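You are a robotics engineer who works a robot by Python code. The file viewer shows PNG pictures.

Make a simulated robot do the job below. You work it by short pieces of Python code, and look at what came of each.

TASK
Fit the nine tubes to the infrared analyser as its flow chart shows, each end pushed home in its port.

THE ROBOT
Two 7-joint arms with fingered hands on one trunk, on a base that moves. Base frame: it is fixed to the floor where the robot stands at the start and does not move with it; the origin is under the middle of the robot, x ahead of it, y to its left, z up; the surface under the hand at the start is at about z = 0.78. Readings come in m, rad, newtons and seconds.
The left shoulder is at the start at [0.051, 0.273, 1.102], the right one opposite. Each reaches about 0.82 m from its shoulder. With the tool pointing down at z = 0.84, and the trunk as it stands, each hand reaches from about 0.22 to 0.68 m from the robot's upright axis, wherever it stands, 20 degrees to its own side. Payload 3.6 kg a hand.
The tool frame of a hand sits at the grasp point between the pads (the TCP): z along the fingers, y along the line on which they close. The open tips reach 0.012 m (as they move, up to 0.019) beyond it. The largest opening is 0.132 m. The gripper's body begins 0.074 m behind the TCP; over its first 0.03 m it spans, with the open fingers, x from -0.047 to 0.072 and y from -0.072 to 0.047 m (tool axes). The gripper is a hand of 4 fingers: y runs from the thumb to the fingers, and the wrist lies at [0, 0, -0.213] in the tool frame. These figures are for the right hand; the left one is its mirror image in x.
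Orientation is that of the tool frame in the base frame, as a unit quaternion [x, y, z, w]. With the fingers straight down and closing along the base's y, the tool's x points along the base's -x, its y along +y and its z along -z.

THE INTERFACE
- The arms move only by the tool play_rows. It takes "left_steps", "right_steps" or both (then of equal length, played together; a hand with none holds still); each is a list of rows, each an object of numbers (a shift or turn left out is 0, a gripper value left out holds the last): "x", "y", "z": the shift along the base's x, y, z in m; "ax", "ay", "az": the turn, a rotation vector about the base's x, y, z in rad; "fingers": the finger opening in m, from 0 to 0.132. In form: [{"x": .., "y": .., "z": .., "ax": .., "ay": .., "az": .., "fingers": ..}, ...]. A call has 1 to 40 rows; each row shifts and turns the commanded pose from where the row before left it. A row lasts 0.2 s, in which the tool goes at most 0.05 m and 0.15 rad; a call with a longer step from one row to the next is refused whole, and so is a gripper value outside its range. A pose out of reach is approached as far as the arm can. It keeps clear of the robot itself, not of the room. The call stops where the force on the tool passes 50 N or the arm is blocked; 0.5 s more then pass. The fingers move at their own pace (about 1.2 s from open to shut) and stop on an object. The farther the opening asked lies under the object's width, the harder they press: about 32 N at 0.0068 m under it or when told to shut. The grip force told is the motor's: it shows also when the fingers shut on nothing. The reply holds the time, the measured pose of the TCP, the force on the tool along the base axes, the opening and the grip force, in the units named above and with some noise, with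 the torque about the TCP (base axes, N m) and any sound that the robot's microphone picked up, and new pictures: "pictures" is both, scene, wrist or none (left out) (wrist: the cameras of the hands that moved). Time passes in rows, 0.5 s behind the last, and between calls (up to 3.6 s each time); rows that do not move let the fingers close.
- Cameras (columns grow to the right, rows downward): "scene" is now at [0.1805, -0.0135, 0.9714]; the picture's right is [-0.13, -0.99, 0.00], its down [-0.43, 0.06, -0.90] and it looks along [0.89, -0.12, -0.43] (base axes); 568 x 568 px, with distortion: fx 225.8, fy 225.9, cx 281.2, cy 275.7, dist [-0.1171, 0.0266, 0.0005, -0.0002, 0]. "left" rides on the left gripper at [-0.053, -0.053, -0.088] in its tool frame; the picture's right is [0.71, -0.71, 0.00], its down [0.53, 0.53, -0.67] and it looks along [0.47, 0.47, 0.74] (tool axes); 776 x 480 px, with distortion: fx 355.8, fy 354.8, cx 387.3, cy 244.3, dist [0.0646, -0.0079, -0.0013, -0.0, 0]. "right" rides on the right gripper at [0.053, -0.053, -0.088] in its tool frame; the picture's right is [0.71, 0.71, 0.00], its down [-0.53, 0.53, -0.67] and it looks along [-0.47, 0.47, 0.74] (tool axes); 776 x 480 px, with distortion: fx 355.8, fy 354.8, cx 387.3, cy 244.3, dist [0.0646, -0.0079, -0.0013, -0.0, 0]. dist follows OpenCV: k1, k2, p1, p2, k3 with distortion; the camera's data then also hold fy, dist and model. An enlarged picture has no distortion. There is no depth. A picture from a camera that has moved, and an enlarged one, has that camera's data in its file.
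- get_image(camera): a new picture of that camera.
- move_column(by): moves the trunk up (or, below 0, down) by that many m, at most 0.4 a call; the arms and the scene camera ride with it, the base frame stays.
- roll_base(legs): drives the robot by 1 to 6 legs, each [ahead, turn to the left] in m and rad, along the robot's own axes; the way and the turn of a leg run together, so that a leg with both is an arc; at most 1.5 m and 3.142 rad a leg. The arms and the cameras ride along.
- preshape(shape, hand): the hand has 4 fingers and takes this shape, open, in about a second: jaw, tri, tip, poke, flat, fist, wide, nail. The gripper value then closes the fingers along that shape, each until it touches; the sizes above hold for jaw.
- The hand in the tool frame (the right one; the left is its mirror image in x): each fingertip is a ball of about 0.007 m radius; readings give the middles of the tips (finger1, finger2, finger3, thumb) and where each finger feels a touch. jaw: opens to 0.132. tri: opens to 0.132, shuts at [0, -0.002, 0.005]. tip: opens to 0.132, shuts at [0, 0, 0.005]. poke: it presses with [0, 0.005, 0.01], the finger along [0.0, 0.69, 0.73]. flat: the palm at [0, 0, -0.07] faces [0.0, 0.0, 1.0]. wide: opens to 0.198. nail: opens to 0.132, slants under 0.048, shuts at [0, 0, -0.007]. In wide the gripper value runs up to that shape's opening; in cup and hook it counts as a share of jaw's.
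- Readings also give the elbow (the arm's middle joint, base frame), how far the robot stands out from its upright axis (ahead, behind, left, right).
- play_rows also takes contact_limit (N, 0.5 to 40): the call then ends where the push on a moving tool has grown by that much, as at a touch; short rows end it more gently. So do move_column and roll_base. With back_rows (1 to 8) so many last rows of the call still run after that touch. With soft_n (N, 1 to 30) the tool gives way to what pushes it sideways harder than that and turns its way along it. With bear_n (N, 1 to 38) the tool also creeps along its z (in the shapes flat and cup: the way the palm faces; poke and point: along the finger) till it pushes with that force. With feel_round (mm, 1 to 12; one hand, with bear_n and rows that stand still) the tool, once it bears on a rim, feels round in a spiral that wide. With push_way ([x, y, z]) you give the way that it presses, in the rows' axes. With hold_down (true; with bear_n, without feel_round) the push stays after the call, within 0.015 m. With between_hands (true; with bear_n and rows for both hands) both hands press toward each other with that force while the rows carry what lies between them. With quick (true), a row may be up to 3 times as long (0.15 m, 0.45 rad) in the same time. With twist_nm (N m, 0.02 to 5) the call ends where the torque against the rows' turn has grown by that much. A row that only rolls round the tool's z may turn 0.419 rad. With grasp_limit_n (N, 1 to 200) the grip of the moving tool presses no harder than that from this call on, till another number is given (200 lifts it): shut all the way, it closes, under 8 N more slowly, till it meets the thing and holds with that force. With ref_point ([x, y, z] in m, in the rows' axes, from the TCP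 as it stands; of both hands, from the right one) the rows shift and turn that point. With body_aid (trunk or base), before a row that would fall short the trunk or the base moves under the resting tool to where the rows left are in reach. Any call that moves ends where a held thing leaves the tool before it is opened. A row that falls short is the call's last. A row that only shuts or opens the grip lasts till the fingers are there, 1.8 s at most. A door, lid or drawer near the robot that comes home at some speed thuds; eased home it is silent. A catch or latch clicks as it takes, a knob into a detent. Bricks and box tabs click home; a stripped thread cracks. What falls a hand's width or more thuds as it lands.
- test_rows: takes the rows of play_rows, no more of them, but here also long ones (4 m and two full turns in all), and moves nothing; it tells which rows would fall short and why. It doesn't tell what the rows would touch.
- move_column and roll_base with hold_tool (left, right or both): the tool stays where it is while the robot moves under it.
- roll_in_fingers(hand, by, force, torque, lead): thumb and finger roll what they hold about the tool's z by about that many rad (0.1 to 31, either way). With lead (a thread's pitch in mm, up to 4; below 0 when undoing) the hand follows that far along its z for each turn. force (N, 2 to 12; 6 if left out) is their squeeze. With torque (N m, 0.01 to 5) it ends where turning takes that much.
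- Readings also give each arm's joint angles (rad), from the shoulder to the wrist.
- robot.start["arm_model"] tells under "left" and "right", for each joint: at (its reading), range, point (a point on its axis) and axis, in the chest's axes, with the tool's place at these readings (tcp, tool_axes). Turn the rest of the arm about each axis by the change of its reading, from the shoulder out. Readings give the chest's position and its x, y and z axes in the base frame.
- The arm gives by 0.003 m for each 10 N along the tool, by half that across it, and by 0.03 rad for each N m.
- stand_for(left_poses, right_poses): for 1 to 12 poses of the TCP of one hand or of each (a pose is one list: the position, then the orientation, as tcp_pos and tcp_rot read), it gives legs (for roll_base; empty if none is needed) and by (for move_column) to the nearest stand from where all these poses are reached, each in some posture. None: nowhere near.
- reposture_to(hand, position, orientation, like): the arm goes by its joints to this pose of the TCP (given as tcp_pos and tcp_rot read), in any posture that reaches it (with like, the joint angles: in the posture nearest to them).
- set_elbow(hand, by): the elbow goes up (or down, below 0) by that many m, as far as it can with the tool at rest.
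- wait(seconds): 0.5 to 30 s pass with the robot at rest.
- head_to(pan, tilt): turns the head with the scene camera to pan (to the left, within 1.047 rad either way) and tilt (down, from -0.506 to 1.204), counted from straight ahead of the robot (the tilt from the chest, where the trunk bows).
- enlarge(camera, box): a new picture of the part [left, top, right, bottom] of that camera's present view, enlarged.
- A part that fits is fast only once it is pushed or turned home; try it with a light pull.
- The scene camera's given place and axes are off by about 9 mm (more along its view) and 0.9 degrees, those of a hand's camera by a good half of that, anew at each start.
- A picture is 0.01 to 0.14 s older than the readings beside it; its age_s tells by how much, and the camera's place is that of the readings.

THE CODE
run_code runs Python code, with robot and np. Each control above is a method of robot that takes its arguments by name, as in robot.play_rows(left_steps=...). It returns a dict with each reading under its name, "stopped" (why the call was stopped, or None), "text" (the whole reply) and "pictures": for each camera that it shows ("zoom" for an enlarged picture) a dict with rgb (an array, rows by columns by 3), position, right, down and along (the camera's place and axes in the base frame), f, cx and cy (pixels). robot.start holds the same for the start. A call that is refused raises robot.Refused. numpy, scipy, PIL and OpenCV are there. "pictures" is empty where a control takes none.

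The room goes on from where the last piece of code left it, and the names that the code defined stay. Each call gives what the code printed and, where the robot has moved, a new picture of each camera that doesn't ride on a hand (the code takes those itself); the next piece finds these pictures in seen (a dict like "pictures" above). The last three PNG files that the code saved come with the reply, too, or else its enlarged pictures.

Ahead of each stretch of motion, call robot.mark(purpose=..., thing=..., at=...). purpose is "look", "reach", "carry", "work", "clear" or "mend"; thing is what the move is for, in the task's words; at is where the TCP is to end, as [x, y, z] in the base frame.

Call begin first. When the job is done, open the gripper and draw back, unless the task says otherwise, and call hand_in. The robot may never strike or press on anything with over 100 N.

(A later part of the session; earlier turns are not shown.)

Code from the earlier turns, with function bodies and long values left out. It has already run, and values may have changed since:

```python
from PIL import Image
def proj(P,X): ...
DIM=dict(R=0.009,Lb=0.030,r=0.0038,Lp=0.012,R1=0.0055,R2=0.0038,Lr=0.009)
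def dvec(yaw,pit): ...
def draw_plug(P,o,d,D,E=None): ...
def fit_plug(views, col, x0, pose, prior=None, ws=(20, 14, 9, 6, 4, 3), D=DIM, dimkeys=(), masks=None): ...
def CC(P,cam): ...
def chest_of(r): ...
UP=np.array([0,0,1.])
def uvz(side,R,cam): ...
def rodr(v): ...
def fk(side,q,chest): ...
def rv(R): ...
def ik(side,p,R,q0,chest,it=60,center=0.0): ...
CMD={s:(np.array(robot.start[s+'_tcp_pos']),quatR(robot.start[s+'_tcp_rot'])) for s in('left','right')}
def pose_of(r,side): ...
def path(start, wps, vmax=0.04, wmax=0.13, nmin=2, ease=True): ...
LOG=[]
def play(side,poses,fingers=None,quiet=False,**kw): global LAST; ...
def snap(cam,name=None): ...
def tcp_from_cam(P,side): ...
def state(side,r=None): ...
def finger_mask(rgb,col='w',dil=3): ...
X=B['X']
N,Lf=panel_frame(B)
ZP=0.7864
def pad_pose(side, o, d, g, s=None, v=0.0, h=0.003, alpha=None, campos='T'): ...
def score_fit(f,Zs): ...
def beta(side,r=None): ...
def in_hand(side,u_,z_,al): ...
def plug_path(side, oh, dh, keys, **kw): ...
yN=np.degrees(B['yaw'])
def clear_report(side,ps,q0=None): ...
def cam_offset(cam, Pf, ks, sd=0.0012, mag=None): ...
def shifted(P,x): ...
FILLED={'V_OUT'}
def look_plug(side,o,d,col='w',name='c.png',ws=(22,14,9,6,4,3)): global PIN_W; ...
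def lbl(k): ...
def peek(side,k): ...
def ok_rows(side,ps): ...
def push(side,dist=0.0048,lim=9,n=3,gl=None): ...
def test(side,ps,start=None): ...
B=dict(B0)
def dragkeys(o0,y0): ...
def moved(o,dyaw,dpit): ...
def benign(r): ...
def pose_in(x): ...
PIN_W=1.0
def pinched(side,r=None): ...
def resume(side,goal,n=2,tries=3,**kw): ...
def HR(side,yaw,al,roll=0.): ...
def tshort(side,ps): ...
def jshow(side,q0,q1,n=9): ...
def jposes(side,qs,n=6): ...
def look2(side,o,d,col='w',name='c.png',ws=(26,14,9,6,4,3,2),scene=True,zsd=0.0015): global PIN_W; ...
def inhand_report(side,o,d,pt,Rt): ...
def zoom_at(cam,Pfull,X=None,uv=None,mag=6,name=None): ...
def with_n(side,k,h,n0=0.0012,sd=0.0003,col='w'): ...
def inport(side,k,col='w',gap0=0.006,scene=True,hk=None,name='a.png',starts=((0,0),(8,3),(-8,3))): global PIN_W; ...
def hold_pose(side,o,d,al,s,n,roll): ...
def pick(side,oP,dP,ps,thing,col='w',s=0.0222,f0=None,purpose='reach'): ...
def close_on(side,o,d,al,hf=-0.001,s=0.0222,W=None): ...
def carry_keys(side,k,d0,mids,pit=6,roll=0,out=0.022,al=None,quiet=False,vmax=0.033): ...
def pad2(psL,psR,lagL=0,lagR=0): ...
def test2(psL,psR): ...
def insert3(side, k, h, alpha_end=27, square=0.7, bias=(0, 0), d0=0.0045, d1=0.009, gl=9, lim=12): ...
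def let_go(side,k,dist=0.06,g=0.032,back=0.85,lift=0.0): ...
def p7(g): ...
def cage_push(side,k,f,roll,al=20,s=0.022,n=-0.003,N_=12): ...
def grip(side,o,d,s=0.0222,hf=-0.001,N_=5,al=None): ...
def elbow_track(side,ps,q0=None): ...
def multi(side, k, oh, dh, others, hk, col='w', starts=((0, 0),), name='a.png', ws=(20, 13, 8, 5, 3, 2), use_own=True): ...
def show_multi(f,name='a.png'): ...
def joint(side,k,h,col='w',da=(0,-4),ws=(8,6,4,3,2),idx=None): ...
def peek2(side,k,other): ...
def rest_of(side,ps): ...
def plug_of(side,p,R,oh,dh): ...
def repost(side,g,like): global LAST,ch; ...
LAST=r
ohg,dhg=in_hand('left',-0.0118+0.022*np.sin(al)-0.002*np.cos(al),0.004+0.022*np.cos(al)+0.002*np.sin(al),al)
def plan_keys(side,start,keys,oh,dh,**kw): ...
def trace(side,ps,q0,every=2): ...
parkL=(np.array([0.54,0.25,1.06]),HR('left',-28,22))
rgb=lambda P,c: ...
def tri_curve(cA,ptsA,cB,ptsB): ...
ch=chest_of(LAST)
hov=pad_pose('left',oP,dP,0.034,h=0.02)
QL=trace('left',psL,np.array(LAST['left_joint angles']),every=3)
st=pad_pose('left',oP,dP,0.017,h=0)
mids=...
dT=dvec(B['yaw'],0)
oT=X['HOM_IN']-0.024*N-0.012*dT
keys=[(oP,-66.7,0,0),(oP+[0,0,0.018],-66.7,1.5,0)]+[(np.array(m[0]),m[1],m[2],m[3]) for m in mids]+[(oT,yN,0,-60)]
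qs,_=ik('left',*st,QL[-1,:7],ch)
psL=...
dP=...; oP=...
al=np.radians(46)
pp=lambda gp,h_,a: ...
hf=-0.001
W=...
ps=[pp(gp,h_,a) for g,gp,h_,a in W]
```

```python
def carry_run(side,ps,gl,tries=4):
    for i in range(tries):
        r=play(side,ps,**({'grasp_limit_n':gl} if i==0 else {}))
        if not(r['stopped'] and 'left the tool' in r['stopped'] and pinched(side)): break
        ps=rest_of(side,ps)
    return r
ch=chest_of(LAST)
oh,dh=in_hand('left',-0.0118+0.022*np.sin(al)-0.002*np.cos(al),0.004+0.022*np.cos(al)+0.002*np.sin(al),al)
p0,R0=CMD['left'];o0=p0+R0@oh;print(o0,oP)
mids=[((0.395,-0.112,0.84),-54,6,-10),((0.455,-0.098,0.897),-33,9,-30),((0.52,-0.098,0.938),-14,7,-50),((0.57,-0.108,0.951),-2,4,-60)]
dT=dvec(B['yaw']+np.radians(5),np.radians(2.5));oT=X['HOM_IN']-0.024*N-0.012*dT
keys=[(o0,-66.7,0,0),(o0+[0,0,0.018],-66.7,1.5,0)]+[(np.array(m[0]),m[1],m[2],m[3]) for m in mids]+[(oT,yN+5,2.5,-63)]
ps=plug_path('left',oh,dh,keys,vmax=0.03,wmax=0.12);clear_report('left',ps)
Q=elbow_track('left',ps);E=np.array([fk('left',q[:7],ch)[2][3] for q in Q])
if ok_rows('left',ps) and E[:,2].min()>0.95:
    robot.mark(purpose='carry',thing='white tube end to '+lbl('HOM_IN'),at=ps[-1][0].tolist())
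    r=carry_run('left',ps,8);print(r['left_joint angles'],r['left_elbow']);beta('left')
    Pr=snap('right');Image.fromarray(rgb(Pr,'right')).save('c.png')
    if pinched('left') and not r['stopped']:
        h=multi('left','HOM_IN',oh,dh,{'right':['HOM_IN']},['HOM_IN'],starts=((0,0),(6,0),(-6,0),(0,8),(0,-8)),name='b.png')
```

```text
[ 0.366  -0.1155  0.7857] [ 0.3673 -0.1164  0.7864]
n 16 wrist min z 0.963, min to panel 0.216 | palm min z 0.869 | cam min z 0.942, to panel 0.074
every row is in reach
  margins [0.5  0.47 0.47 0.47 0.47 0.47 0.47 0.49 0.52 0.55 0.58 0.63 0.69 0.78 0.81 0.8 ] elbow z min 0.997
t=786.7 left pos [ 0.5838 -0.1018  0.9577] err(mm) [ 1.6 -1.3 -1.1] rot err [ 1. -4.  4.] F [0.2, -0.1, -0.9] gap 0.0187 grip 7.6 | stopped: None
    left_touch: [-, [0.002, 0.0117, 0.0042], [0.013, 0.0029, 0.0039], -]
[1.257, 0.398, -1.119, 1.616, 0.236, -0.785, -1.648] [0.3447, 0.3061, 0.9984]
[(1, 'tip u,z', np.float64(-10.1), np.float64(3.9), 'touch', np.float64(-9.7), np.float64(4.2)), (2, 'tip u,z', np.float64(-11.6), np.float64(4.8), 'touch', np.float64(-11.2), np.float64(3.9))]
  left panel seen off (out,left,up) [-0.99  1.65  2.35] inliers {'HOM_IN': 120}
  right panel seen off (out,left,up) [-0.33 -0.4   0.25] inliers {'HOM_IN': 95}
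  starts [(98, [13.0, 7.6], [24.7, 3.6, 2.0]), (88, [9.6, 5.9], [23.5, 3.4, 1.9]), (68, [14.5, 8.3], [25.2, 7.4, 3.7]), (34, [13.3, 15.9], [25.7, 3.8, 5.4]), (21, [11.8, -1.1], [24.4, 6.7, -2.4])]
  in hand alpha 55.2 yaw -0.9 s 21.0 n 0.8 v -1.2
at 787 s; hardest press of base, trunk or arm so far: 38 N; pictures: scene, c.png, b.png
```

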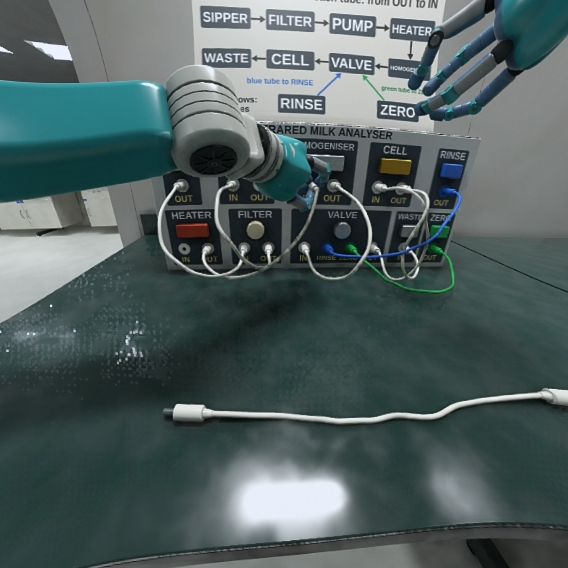

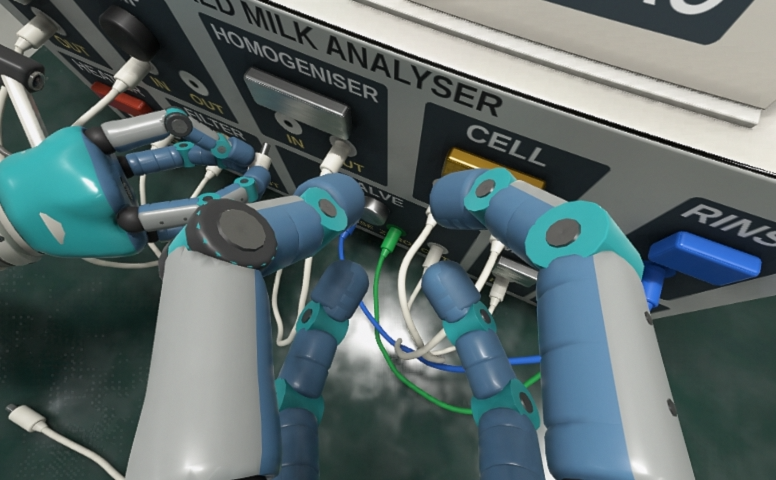

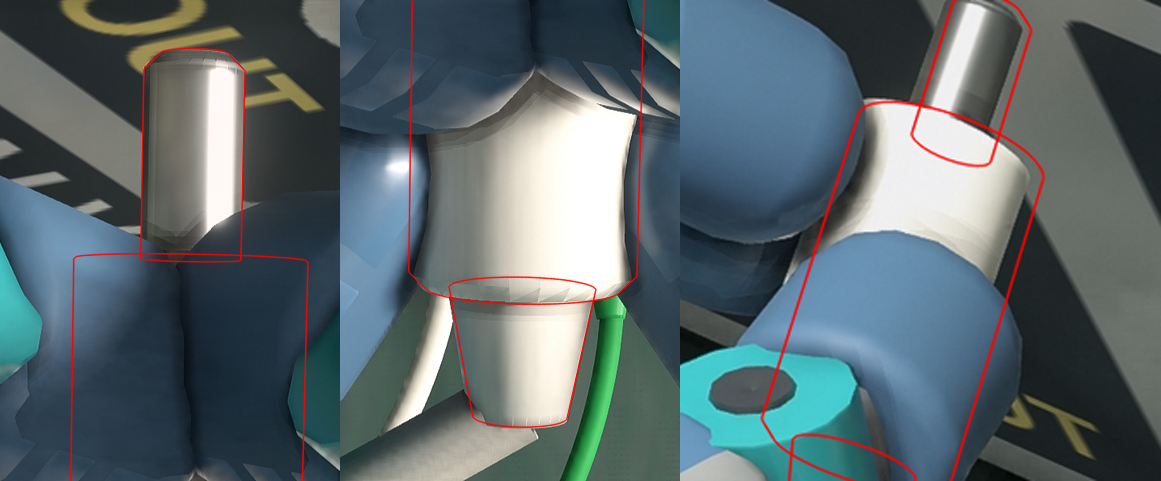

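```python
# re-zoom the right camera on the measured plug
def rezoom(h,cam,ks,col='w'):
    Po=snap(cam);xs,_=cam_offset(cam,Po,ks,sd=0.0012);Z=zoom_at(cam,Po,uv=proj(shifted(CC(Po,cam),xs),h['o']-0.002*h['d']),mag=5)
    h=dict(h);h['Zs']=list(h['Zs'][:2])+[shifted(CC(Z,cam),xs)];h['Ms']=list(h['Ms'][:2])+[finger_mask(Z['rgb'],col,2)];return h
h=rezoom(h,'right',['HOM_IN','PUMP_OUT'])
h2=joint('left','HOM_IN',h,da=(0,-4,-8),ws=(16,11,8,5,3,2))
Image.fromarray(draw_plug(h2['Zs'][2],h2['o'],h2['d'],DIM,h2['Es'][2][1])).save('b.png')
```

```text
right panel seen off (out,left,up) [-0.42 -0.38  0.29] inliers {'HOM_IN': 94, 'PUMP_OUT': 120}
   122 [11.5  7.1] [24.9  4.   2.2] [79, 41, 52] [0.37, 0.47, 0.21]
   111 [11.4  6.9] [24.3  4.1  2.3] [67, 34, 31] [0.28, 0.28, 0.07]
   122 [11.5  7.1] [24.9  4.   2.2] [78, 38, 52] [0.37, 0.45, 0.21]
  in hand alpha 53.6 yaw -1.1 s 20.9 n -0.7 v -1.1
at 787 s; hardest press of base, trunk or arm so far: 38 N; pictures: a.png, b.png
```

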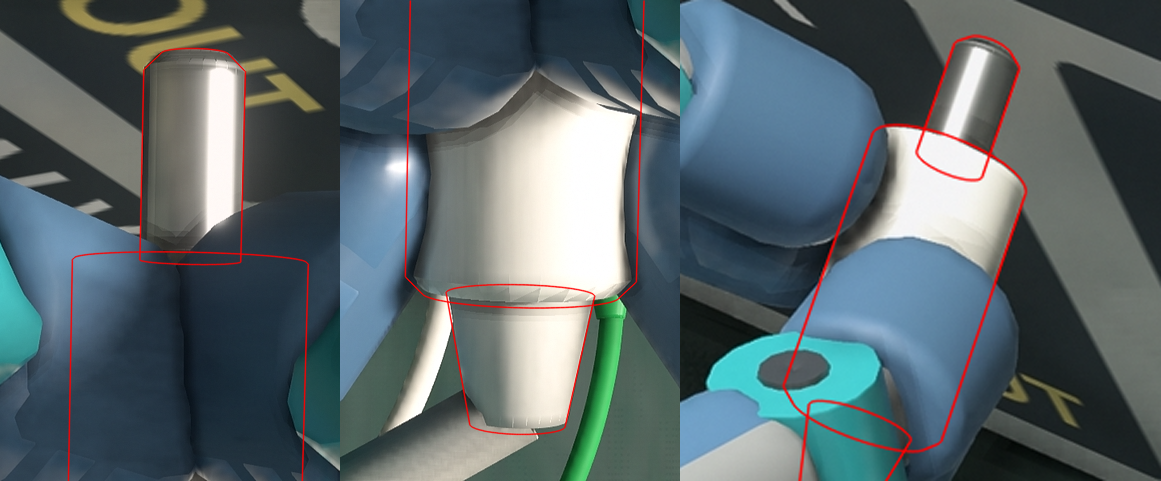

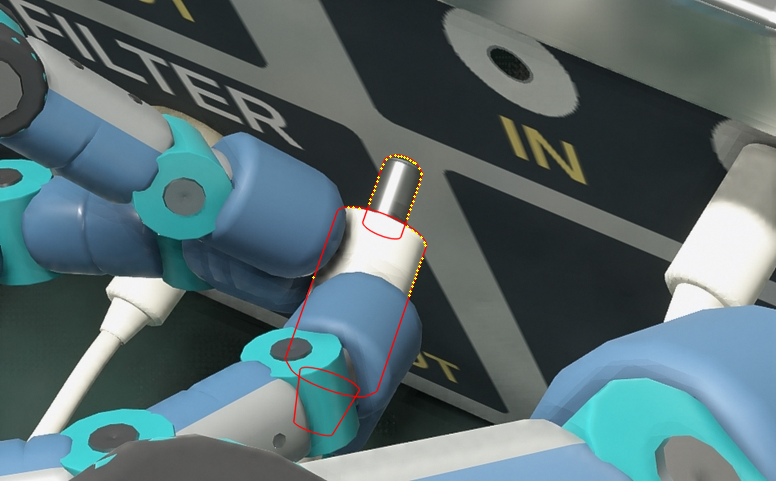

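```python
def insert4(side,k,h,alpha_end=28,square=0.25,bias=(0,0),d0=0.0035,d1=0.0088,gl=12,lim=13,kl=0.85,dopush=True,cl=3.5):
    p0,R0=CMD[side];tip=h['tip'];dl=X[k]+bias[0]*Lf+bias[1]*UP-tip;ax=dl@N;lat=dl-ax*N;w=np.cross(h['d'],N)*square
    ss=[s for s in np.arange(ax-0.003,0.0035,-0.0045)][::-1]+[ax-0.0005,ax+0.0017,ax+d0];ps=[]
    for s in ss:
        a=min(1,s/max(1e-4,(ax-0.007)));Q=rodr(w*a);ps.append((tip+N*s+lat*a+Q@(p0-tip),Q@R0))
    p1,R1=ps[-1];u,v,z=uvz(side,R1,'T');piv=p1-0.0112*u+0.005*z;d=R1@h['dh'];L=(p1+R1@h['oh']+0.012*d-piv)@d
    lat2=(d-(d@N)*N)*L*kl;a0=np.arcsin(np.clip(-(z@np.cross(N,v)),-1,1));da=max(0,a0-np.radians(alpha_end));sh=L*(1-d@N)
    print('  hand alpha %.1f, lateral'%np.degrees(a0),(lat2*1000).round(1))
    for a,l,b in((0.12,0.45,0.15),(0.4,0.85,0.4),(0.75,1,0.7),(1,1,1)):
        Q=rodr(-v*da*a);ps.append((piv+lat2*l+N*((d1-d0)*b-sh*l)+Q@(p1-piv),Q@R1))
    if not ok_rows(side,ps): print('NOT IN REACH');test(side,ps);return False
    robot.mark(purpose='work',thing='tube end into '+lbl(k),at=(ps[-1][0]+0.003*N).tolist())
    r=play(side,ps,contact_limit=cl);beta(side);pt,Rt=tcp_from_cam(snap(side),side);pm=0.5*(pt+pose_of(r,side)[0])
    dep=(pm-ps[-1][0])@N+d1;left=np.degrees(np.linalg.norm(rv(Rt@ps[-1][1].T)));print('  flatten %.1f deg (left %.1f), pin depth by travel %.1f mm'%(np.degrees(da),left,dep*1000))
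    global PS_INS;PS_INS=ps
    if dep<0.0065 or left>4 or not pinched(side) or not dopush: return False
    ok=push(side,0.012-dep+0.0038,lim=lim,n=3,gl=gl);beta(side)
    if ok: FILLED.add(k)
    return ok
ok=insert4('left','HOM_IN',h2,alpha_end=29,square=0.27)
print(ok);state('left');peek2('left','HOM_IN','right')
```

```text
hand alpha 43.8, lateral [0.2 3.9 2.5]
t=789.0 left pos [ 0.6096 -0.1062  0.9561] err(mm) [-4.3 -4.1 -2. ] rot err [   6.  120. -229.] F [-2.6, 1.7, 0.8] gap 0.0182 grip 8.3 | stopped: stopped in row 9 (left hand): the force on the tool changed by as much as was asked; the commanded pose now lies on the row's line, as far along as the tool got
    left_touch: [[-0.0033, -0.0017, 0.005], [0.0037, 0.0116, 0.0039], [0.0125, 0.0037, 0.0038], -]
[(0, 'tip u,z', np.float64(4.4), np.float64(0.9), 'touch', np.float64(3.5), np.float64(5.0)), (1, 'tip u,z', np.float64(-10.1), np.float64(3.9), 'touch', np.float64(-10.8), np.float64(3.9)), (2, 'tip u,z', np.float64(-11.6), np.float64(4.8), 'touch', np.float64(-11.5), np.float64(3.8))]
  flatten 14.8 deg (left 14.8), pin depth by travel 5.2 mm
False
left_ft_force: [-2.6, 1.7, 0.8]
left_torque: [0.03, -0.03, 0.03]
left_finger_gap: 0.0182
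left_gripper_force: 8.3
left_fingertips: [[-0.0057, -0.0005, 0.0009], [0.0003, 0.014, 0.0039], [0.016, 0.0004, 0.0048], [-0.0001, -0.0078, 0.0005]]
left_touch: [[-0.0033, -0.0017, 0.005], [0.0037, 0.0116, 0.0039], [0.0125, 0.0037, 0.0038], -]
at 789 s; hardest press of base, trunk or arm so far: 38 N; pictures: scene, b.png
```

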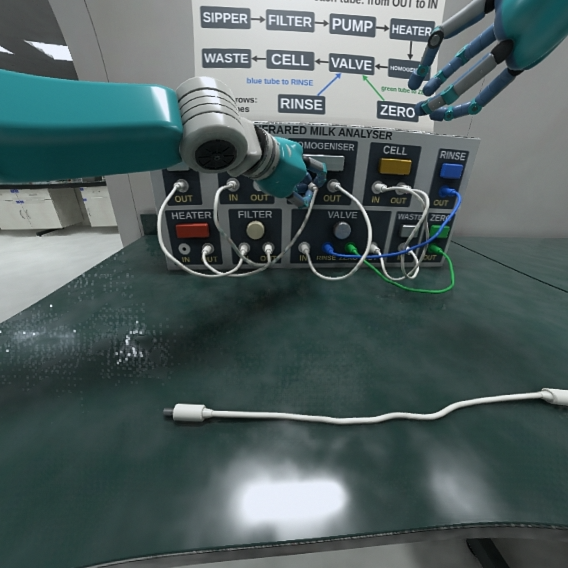

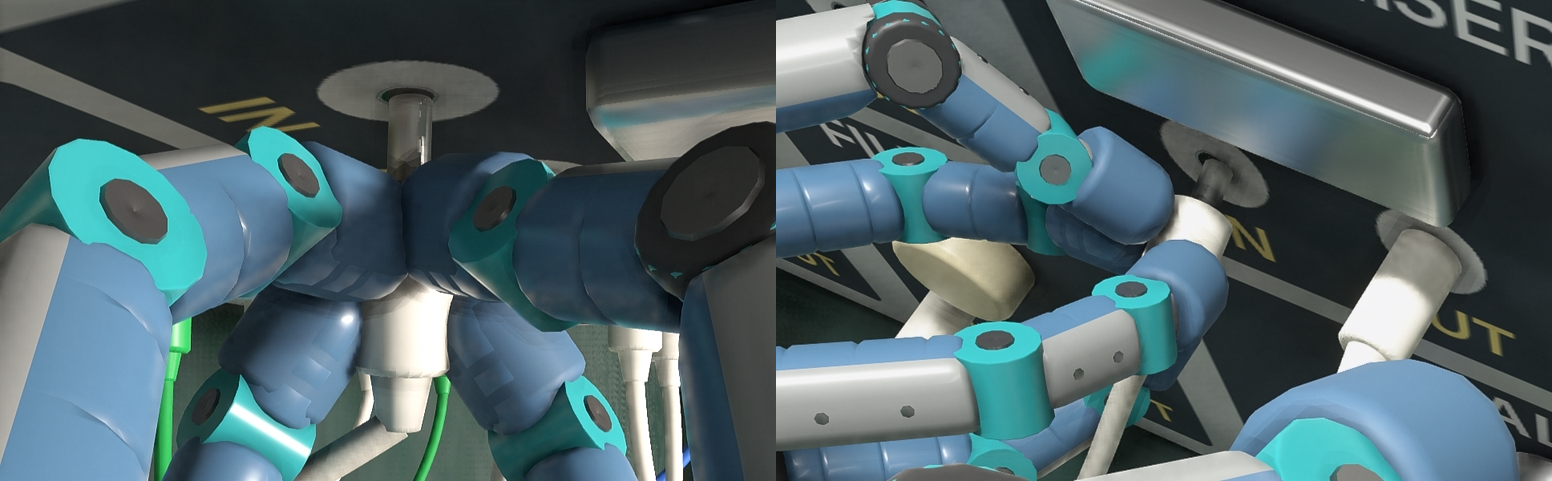

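```python
cmd_keep=CMD['left']
h=multi('left','HOM_IN',h2['oh'],h2['dh'],{},['PUMP_OUT'] if False else ['HOM_IN'],starts=((0,0),(4,0)),name='b.png')
h=rezoom(h,'right',['HOM_IN','PUMP_OUT'])
h3=joint('left','HOM_IN',h,da=(0,-4,-8),ws=(16,11,8,5,3,2))
Image.fromarray(draw_plug(h3['Zs'][2],h3['o'],h3['d'],DIM,h3['Es'][2][1])).save('b.png')
print(cmd_keep[0],CMD['left'][0],PS_INS[7][0],PS_INS[8][0],len(PS_INS))
```

```text
left panel seen off (out,left,up) [-1.66  1.37  1.8 ] inliers {'HOM_IN': 109}
  starts [(99, [5.0, 4.3], [-1.4, -1.9, -0.3]), (98, [4.1, 3.9], [-1.4, -2.0, -0.4])]
  in hand alpha 50.3 yaw -1.8 s 21.6 n -1.4 v -1.4
  right panel seen off (out,left,up) [-0.33 -0.45  0.34] inliers {'HOM_IN': 89, 'PUMP_OUT': 54}
   113 [8.3 5.8] [-1.2 -1.   0.1] [86, 34, 29] [0.39, 0.18, 0.21]
   113 [8.3 5.8] [-1.2 -1.   0.1] [86, 34, 29] [0.39, 0.19, 0.21]
   113 [8.3 5.8] [-1.2 -1.   0.1] [86, 34, 29] [0.39, 0.19, 0.21]
  in hand alpha 53.8 yaw -1.6 s 21.6 n -0.3 v -1.4
[ 0.6096 -0.1062  0.9561] [ 0.6088 -0.1069  0.9551] [ 0.6119 -0.1065  0.9554] [ 0.6122 -0.1046  0.9565] 12
at 789 s; hardest press of base, trunk or arm so far: 38 N; pictures: a.png, b.png
```

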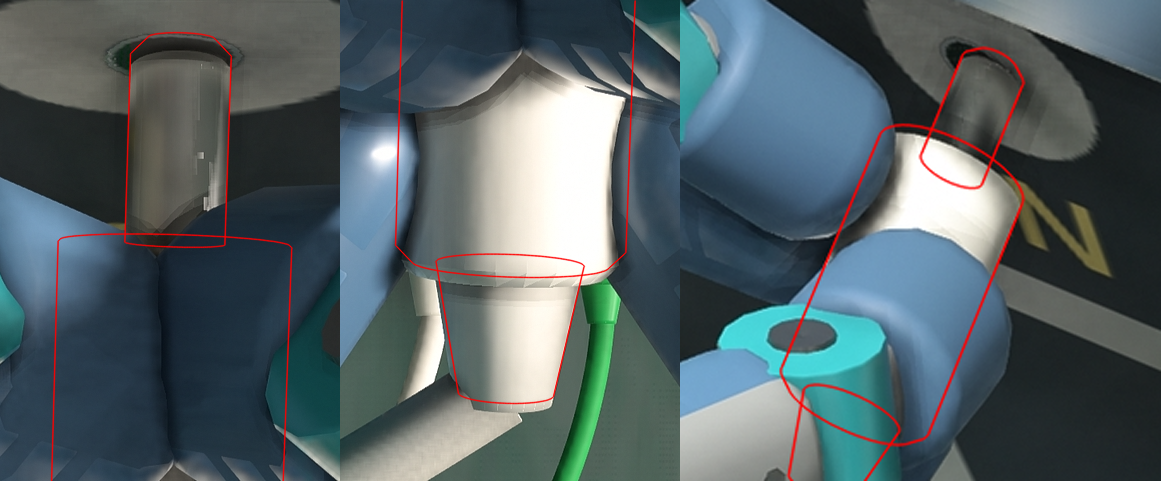

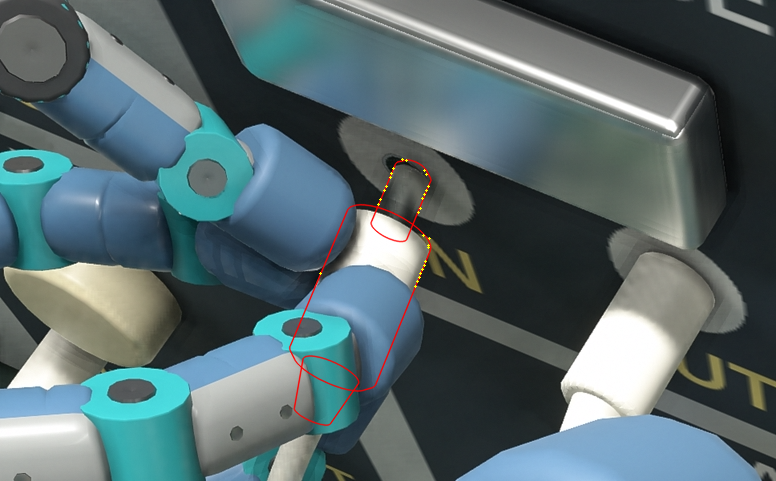

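```python
p1,R1=CMD['left'];u,v,z=uvz('left',R1,'T');piv=p1-0.0112*u+0.005*z;d=h3['d']
off=X['HOM_IN']-(h3['tip']-0.033*d);off=off-(off@N)*N;print(off*1000,np.linalg.norm(off))
a0=np.arcsin(-(z@np.cross(N,v)));da=a0-np.radians(29);ps=[]
for a,l,b in((0,0.28,-0.0005),(0.0,0.5,0.0007),(0.12,0.7,0.0022),(0.4,0.85,0.004),(0.72,0.9,0.0056),(1,0.9,0.007)):
    Q=rodr(-v*da*a);ps.append((piv+off*l+N*b+Q@(p1-piv),Q@R1))
robot.mark(purpose='work',thing='tube end into '+lbl('HOM_IN'),at=(ps[-1][0]+0.004*N).tolist())
r=play('left',ps,contact_limit=4.5);beta('left');state('left');peek2('left','HOM_IN','right')
```

```text
[0.3531 5.6911 3.225 ] 0.006550913023450534
t=790.4 left pos [ 0.6145 -0.1038  0.9583] err(mm) [ 1.5 -2.3 -0. ] rot err [   6.  104. -199.] F [0.7, -0.6, -0.7] gap 0.0182 grip 7.9 | stopped: stopped in row 5 (left hand): the held thing left the tool; the commanded pose is now the measured one
    left_touch: [-, [0.0029, 0.0124, 0.0041], [0.0133, 0.0034, 0.0033], -]
    stopped in row 5 (left hand): the held thing left the tool; the commanded pose is now the measured one
[(1, 'tip u,z', np.float64(-10.1), np.float64(3.9), 'touch', np.float64(-10.8), np.float64(4.1)), (2, 'tip u,z', np.float64(-11.6), np.float64(4.8), 'touch', np.float64(-11.8), np.float64(3.3))]
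left_ft_force: [0.7, -0.6, -0.7]
left_torque: [-0.01, -0.01, -0.07]
left_finger_gap: 0.0182
left_gripper_force: 7.9
left_fingertips: [[-0.0057, -0.0005, 0.0009], [0.0003, 0.014, 0.0039], [0.016, 0.0004, 0.0048], [-0.0001, -0.0078, 0.0005]]
left_touch: [-, [0.0029, 0.0124, 0.0041], [0.0133, 0.0034, 0.0033], -]
at 792 s; hardest press of base, trunk or arm so far: 38 N; pictures: scene, b.png
```

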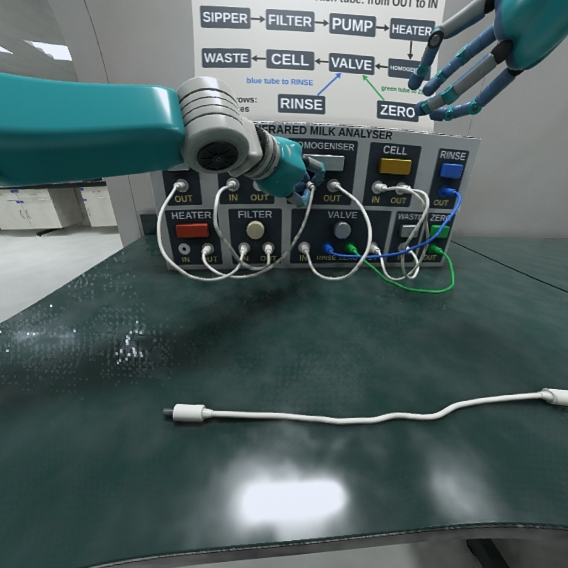

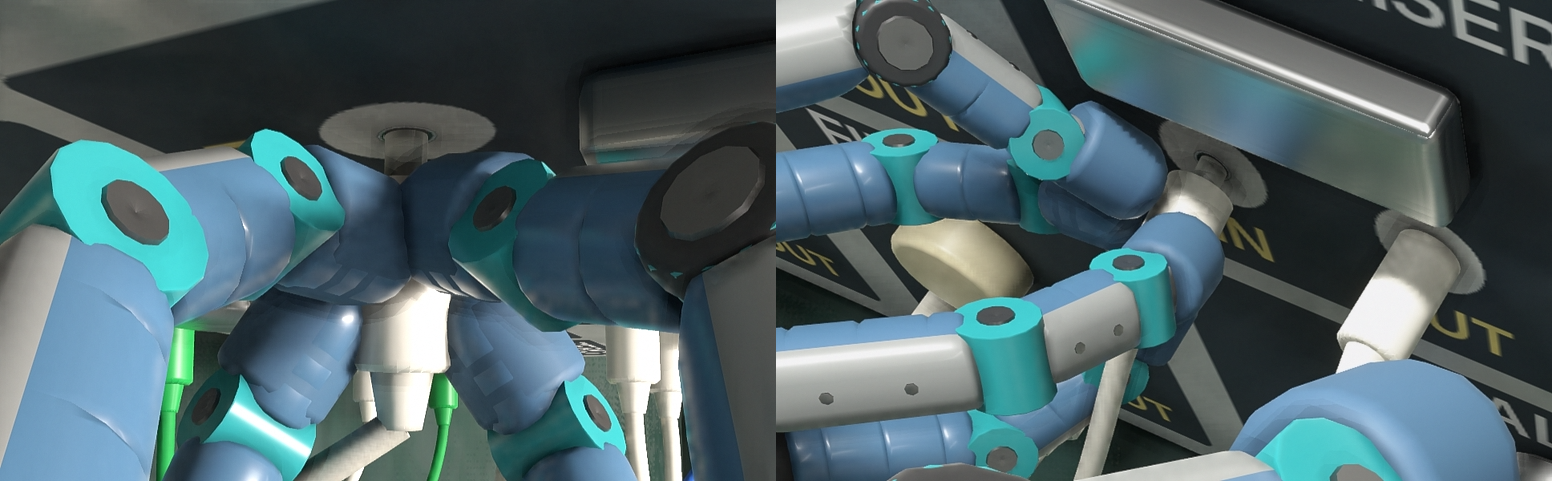

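```python
p1,R1=CMD['left'];u,v,z=uvz('left',R1,'T');piv=p1-0.0108*u+0.0045*z
a0=np.arcsin(-(z@np.cross(N,v)));da=a0-np.radians(29);print(np.degrees(a0));ps=[];e=off/np.linalg.norm(off)
for a,l,b in((0.3,0.0003,0.0008),(0.7,0.0006,0.0016),(1,0.0007,0.0022)):
    Q=rodr(-v*da*a);ps.append((piv+e*l+N*b+Q@(p1-piv),Q@R1))
r=play('left',ps,contact_limit=4.5);beta('left')
if not r['stopped'] and pinched('left'):
    ok=push('left',0.0072,lim=13,n=3,gl=12);beta('left')
    if ok: FILLED.add('HOM_IN')
state('left');peek2('left','HOM_IN','right')
```

```text
41.881322430152764
t=795.5 left pos [ 0.6125 -0.1038  0.9584] err(mm) [-1.7 -1.1 -0.5] rot err [-2.  4. -1.] F [-0.8, -1.1, -0.6] gap 0.0182 grip 8.0 | stopped: None
    left_touch: [-, [0.0025, 0.0119, 0.0048], [0.0136, 0.0027, 0.0032], -]
[(1, 'tip u,z', np.float64(-10.1), np.float64(3.9), 'touch', np.float64(-10.2), np.float64(4.8)), (2, 'tip u,z', np.float64(-11.6), np.float64(4.8), 'touch', np.float64(-11.5), np.float64(3.2))]
t=796.9 left pos [ 0.6161 -0.103   0.958 ] err(mm) [-5.3  0.1 -0.9] rot err [  1.   8. -10.] F [-9.6, 1.1, -1.2] gap 0.0165 grip 11.6 | stopped: None
    left_touch: [-, [0.0032, 0.011, 0.0038], [0.0126, 0.0024, 0.0039], -]
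  no snap
[(1, 'tip u,z', np.float64(-10.1), np.float64(3.9), 'touch', np.float64(-10.0), np.float64(3.8)), (2, 'tip u,z', np.float64(-11.6), np.float64(4.8), 'touch', np.float64(-10.6), np.float64(3.9))]
left_ft_force: [-9.6, 1.1, -1.2]
left_torque: [-0.01, 0.09, -0.1]
left_finger_gap: 0.0165
left_gripper_force: 11.6
left_fingertips: [[-0.0057, -0.0001, 0.0], [0.0003, 0.014, 0.0039], [0.016, 0.0004, 0.0048], [-0.0001, -0.0074, 0.0024]]
left_touch: [-, [0.0032, 0.011, 0.0038], [0.0126, 0.0024, 0.0039], -]
at 799 s; hardest press of base, trunk or arm so far: 38 N; pictures: scene, b.png
```

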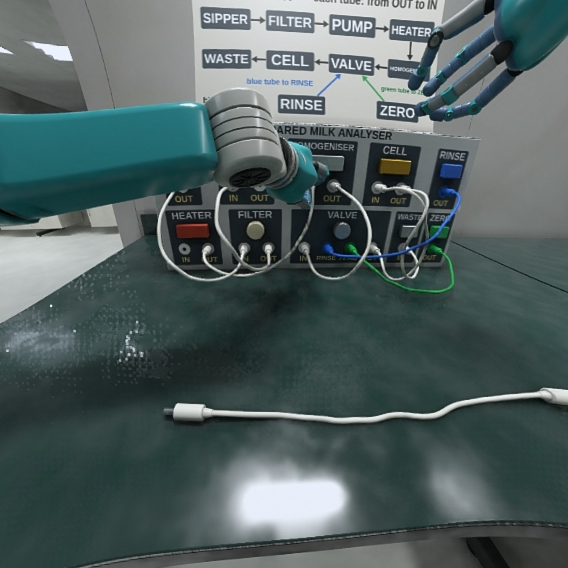

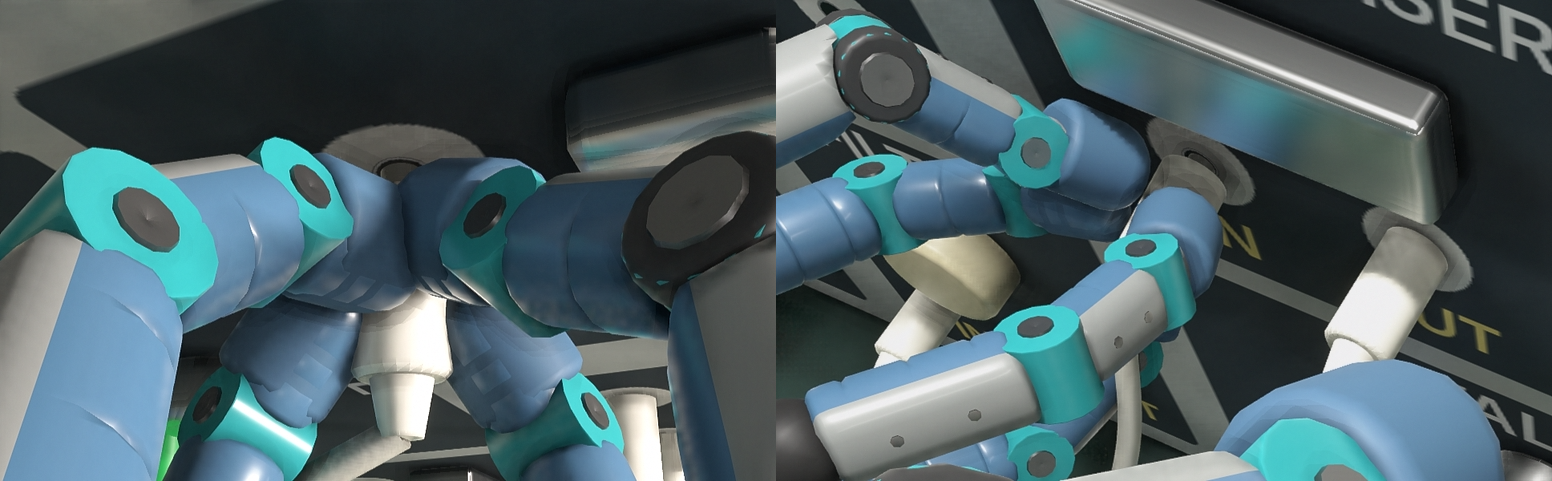

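```python
def inport2(side,k,other,ks,gap0=0.004,starts=((0,0),(8,4),(15,8)),col='w'):
    global PIN_W
    Pf=snap(side);pt,Rt=tcp_from_cam(Pf,side);xo,_=cam_offset(side,Pf,[k]);pt=pt-xo;c0=X[k];Zs=[];Ms=[]
    for s_ in (-gap0,-gap0-0.026):
        Z=zoom_at(side,Pf,uv=proj(shifted(CC(Pf,side),xo),c0+s_*N),mag=5);Zs.append(shifted(CC(Z,side),xo));Ms.append(finger_mask(Z['rgb'],col,4))
    Po=snap(other);xs,_=cam_offset(other,Po,ks,sd=0.0012);Z=zoom_at(other,Po,uv=proj(shifted(CC(Po,other),xs),c0-0.018*N),mag=6);Zs.append(shifted(CC(Z,other),xs));Ms.append(finger_mask(Z['rgb'],col,2))
    def pose_in(x): d=dvec(B['yaw']+x[1],x[2]);return c0+x[3]*Lf+x[4]*UP-x[0]*d,d
    PIN_W=0.0;res=[]
    try:
        for y_,p_ in starts:
            f=fit_plug(Zs,col,np.array([gap0,np.radians(y_),np.radians(p_),0,0]),pose_in,prior=lambda x:np.array([(x[0]-gap0)/0.005,x[1]/0.25,x[2]/0.25,x[3]/0.0007,x[4]/0.0007]),ws=(24,14,9,6,4,3,2),masks=Ms);res.append((score_fit(f,Zs),f))
            print('  ',round(res[-1][0]),'gap %.1f'%(f['x'][0]*1000),np.degrees(f['x'][1:3]).round(1),(f['x'][3:]*1000).round(1),f['inl'])
    finally: PIN_W=1.0
    f=max(res,key=lambda t:t[0])[1];inhand_report(side,f['o'],f['d'],pt,Rt);f.update(pt=pt,Rt=Rt,gap=f['x'][0])
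    Image.fromarray(np.hstack([draw_plug(Z,f['o'],f['d'],DIM,E[1])[:481,138:638] for Z,E in zip(Zs,f['Es'])])).save('a.png');return f
f=inport2('left','HOM_IN','right',['HOM_IN','PUMP_OUT'])
```

```text
left panel seen off (out,left,up) [-1.47  1.51 -1.6 ] inliers {'HOM_IN': 18}
  right panel seen off (out,left,up) [0.35 0.79 0.1 ] inliers {'HOM_IN': 71, 'PUMP_OUT': 56}
   53 gap 1.5 [ 2.3 -2.1] [-0.9  1.4] [0.88, 0.83, 1.0]
   38 gap 2.2 [-1.3  3.1] [-1.9  2.9] [0.75, 0.63, 1.0]
   18 gap 3.4 [13.6 16.6] [-2.4  4.5] [0.5, 0.59, 0.54]
  in hand alpha 30.3 yaw 2.3 s 18.9 n -0.2 v 0.4
at 805 s; hardest press of base, trunk or arm so far: 38 N; pictures: a.png
```

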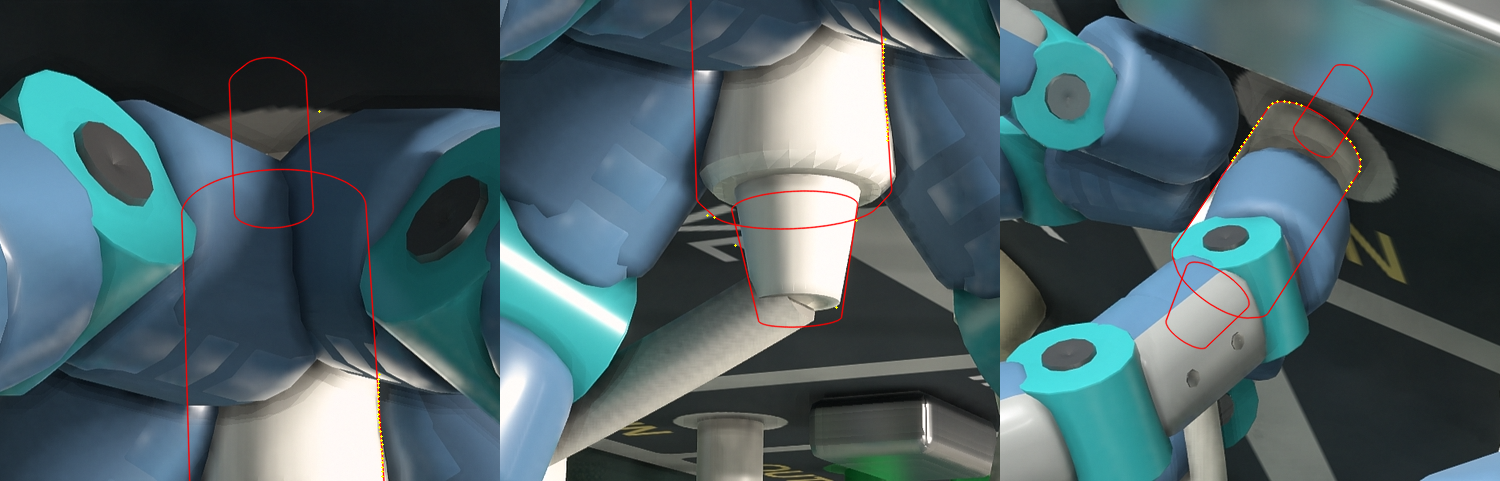

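```python
r=robot.wait(seconds=0.5);LAST=r;LOG.append({k:v for k,v in r.items() if k!='pictures'});print(r.get('heard'),r['left_tcp_pos']);state('left');peek2('left','HOM_IN','right')
```

```text
None [0.6186, -0.1029, 0.9591]
left_ft_force: [-5.0, 3.4, 0.6]
left_mean force: [-4.73, 2.68, 0.52]
left_torque: [-0.01, 0.04, -0.07]
left_finger_gap: 0.0158
left_gripper_force: 11.8
left_fingertips: [[-0.0057, -0.0001, 0.0], [0.0003, 0.014, 0.0039], [0.0166, -0.0001, 0.0053], [-0.0001, -0.0074, 0.0024]]
left_touch: [-, [0.0024, 0.0116, 0.0037], [0.0127, 0.0025, 0.0039], -]
at 809 s; hardest press of base, trunk or arm so far: 38 N; pictures: scene, b.png
```

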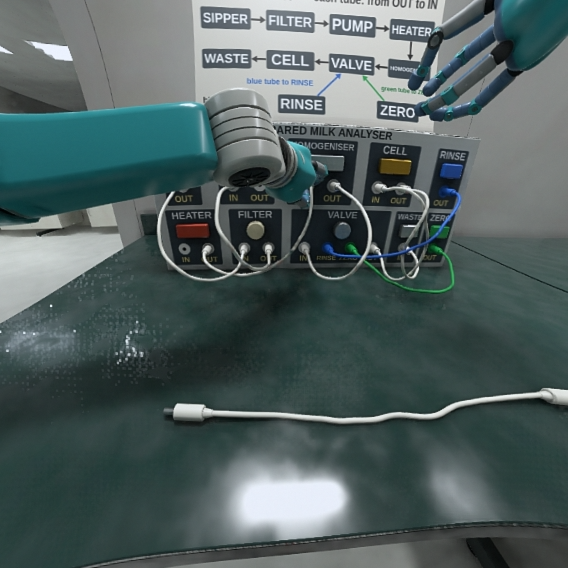

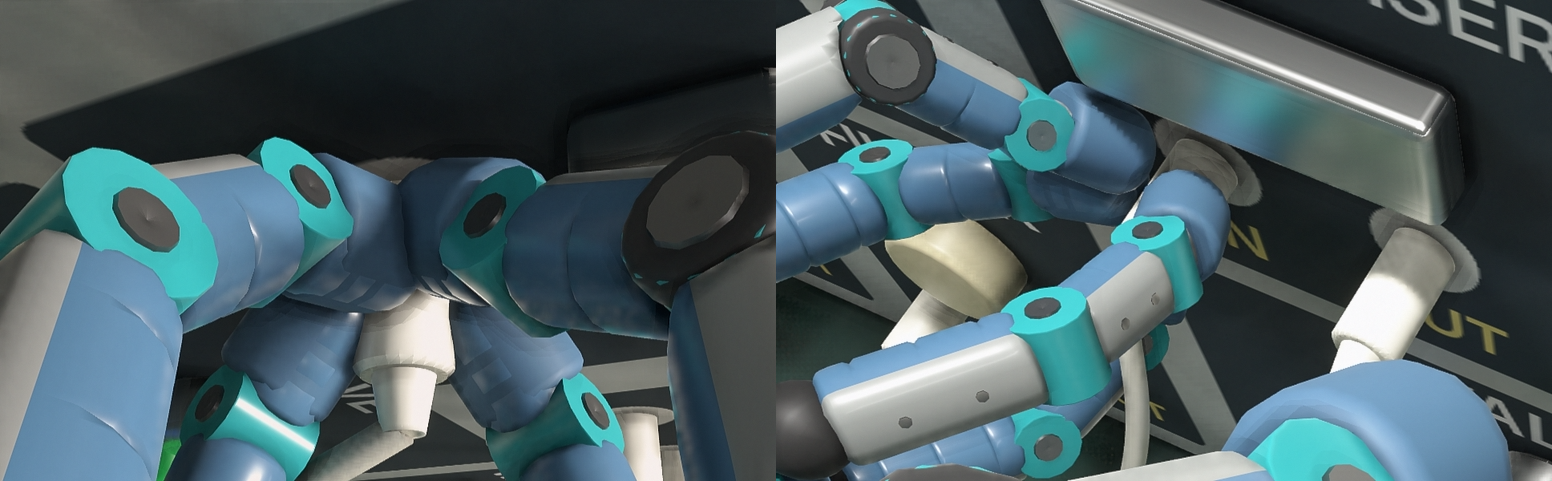

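```python
p1,R1=CMD['left'];robot.mark(purpose='work',thing='tube end in '+lbl('HOM_IN'),at=(p1-0.0035*N).tolist())
r=play('left',[(p1-0.002*N,R1),(p1-0.0036*N,R1),(p1-0.0036*N,R1),(p1-0.0036*N,R1)]);state('left');print(r.get('heard'));peek2('left','HOM_IN','right')
```

```text
t=810.6 left pos [ 0.618  -0.1016  0.9595] err(mm) [0.2 1.3 0.6] rot err [2. 3. 2.] F [1.1, 3.0, 1.7] gap 0.0155 grip 11.7 | stopped: None
    left_touch: [-, [0.0026, 0.0104, 0.0048], [0.0135, 0.0021, 0.0052], -]
left_ft_force: [1.1, 3.0, 1.7]
left_mean force: [0.9, 2.19, 2.52]
left_torque: [-0.02, 0.01, -0.05]
left_finger_gap: 0.0155
left_gripper_force: 11.7
left_fingertips: [[-0.0057, -0.0001, 0.0], [-0.0005, 0.0131, 0.0038], [0.0166, -0.0001, 0.0053], [-0.0001, -0.0074, 0.0024]]
left_touch: [-, [0.0026, 0.0104, 0.0048], [0.0135, 0.0021, 0.0052], -]
None
at 813 s; hardest press of base, trunk or arm so far: 38 N; pictures: scene, b.png
```

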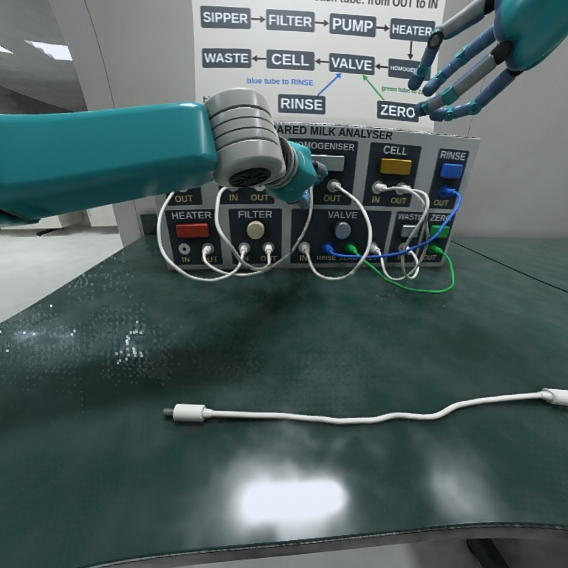

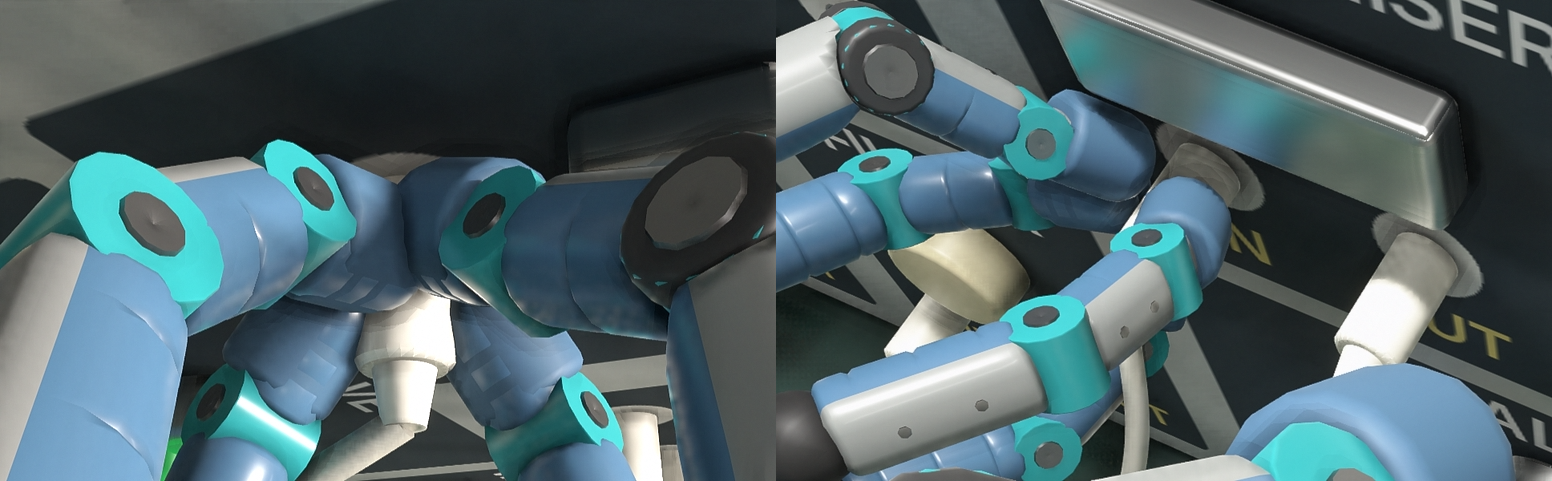

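```python
p1,R1=CMD['left'];q_=p1-0.0017*N+0.0008*Lf+0.0008*UP
r=play('left',[(q_,R1)]*3);state('left');print(r.get('heard'));peek2('left','HOM_IN','right')
```

```text
t=815.3 left pos [ 0.6174 -0.1013  0.9585] err(mm) [ 1.2  0.7 -1.2] rot err [2. 3. 2.] F [3.1, 1.1, 0.9] gap 0.0145 grip 12.1 | stopped: None
    left_touch: [-, [0.003, 0.0109, 0.0056], [0.0125, 0.0018, 0.0047], -]
left_ft_force: [3.1, 1.1, 0.9]
left_mean force: [3.5, 0.55, 1.51]
left_torque: [-0.02, -0.01, 0.02]
left_finger_gap: 0.0145
left_gripper_force: 12.1
left_fingertips: [[-0.0046, 0.0002, 0.0012], [-0.0005, 0.0131, 0.0038], [0.0166, -0.0001, 0.0053], [-0.0001, -0.0074, 0.0024]]
left_touch: [-, [0.003, 0.0109, 0.0056], [0.0125, 0.0018, 0.0047], -]
None
at 817 s; hardest press of base, trunk or arm so far: 38 N; pictures: scene, b.png
```

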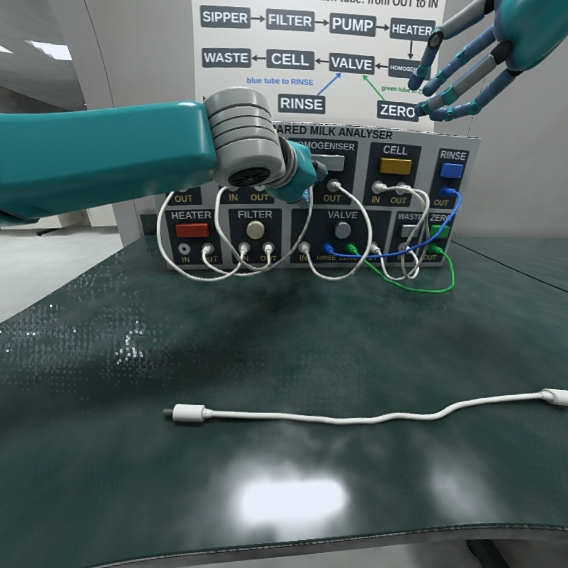

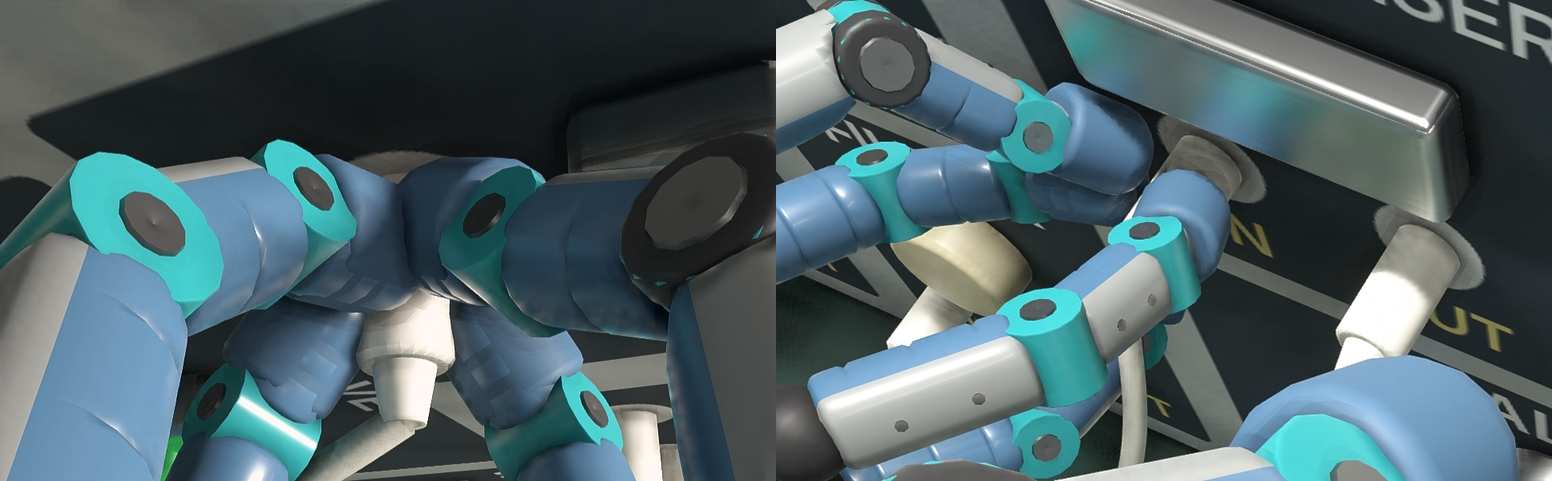

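```python
FILLED.add('HOM_IN')
p0,R0=CMD['left'];z=R0[:,2];zz=z-(z@N)*N;p0=p0+0.0014*N;g_=0.034
ps=[(p0,R0),(p0-N*0.001,R0),(p0-N*0.008-zz*0.004,R0),(p0-N*0.02-zz*0.022,R0),(p0-N*0.05-zz*0.07+0.008*UP,R0)]
if ok_rows('left',ps):
    robot.mark(purpose='clear',thing='tube end in '+lbl('HOM_IN'),at=ps[-1][0].tolist())
    r=play('left',ps,fingers=[0.028,g_,g_,g_,g_]);print(r['left_joint angles'])
peek2('left','HOM_IN','right')
```

```text
t=821.1 left pos [ 0.5701 -0.0691  0.9823] err(mm) [ 0.6 -0.1 -1.3] rot err [1. 4. 0.] F [0.5, -0.4, -0.5] gap 0.0347 grip 0.1 | stopped: None
[1.204, 0.405, -1.073, 1.787, 0.045, -1.072, -1.571]
at 821 s; hardest press of base, trunk or arm so far: 38 N; pictures: scene, b.png
```

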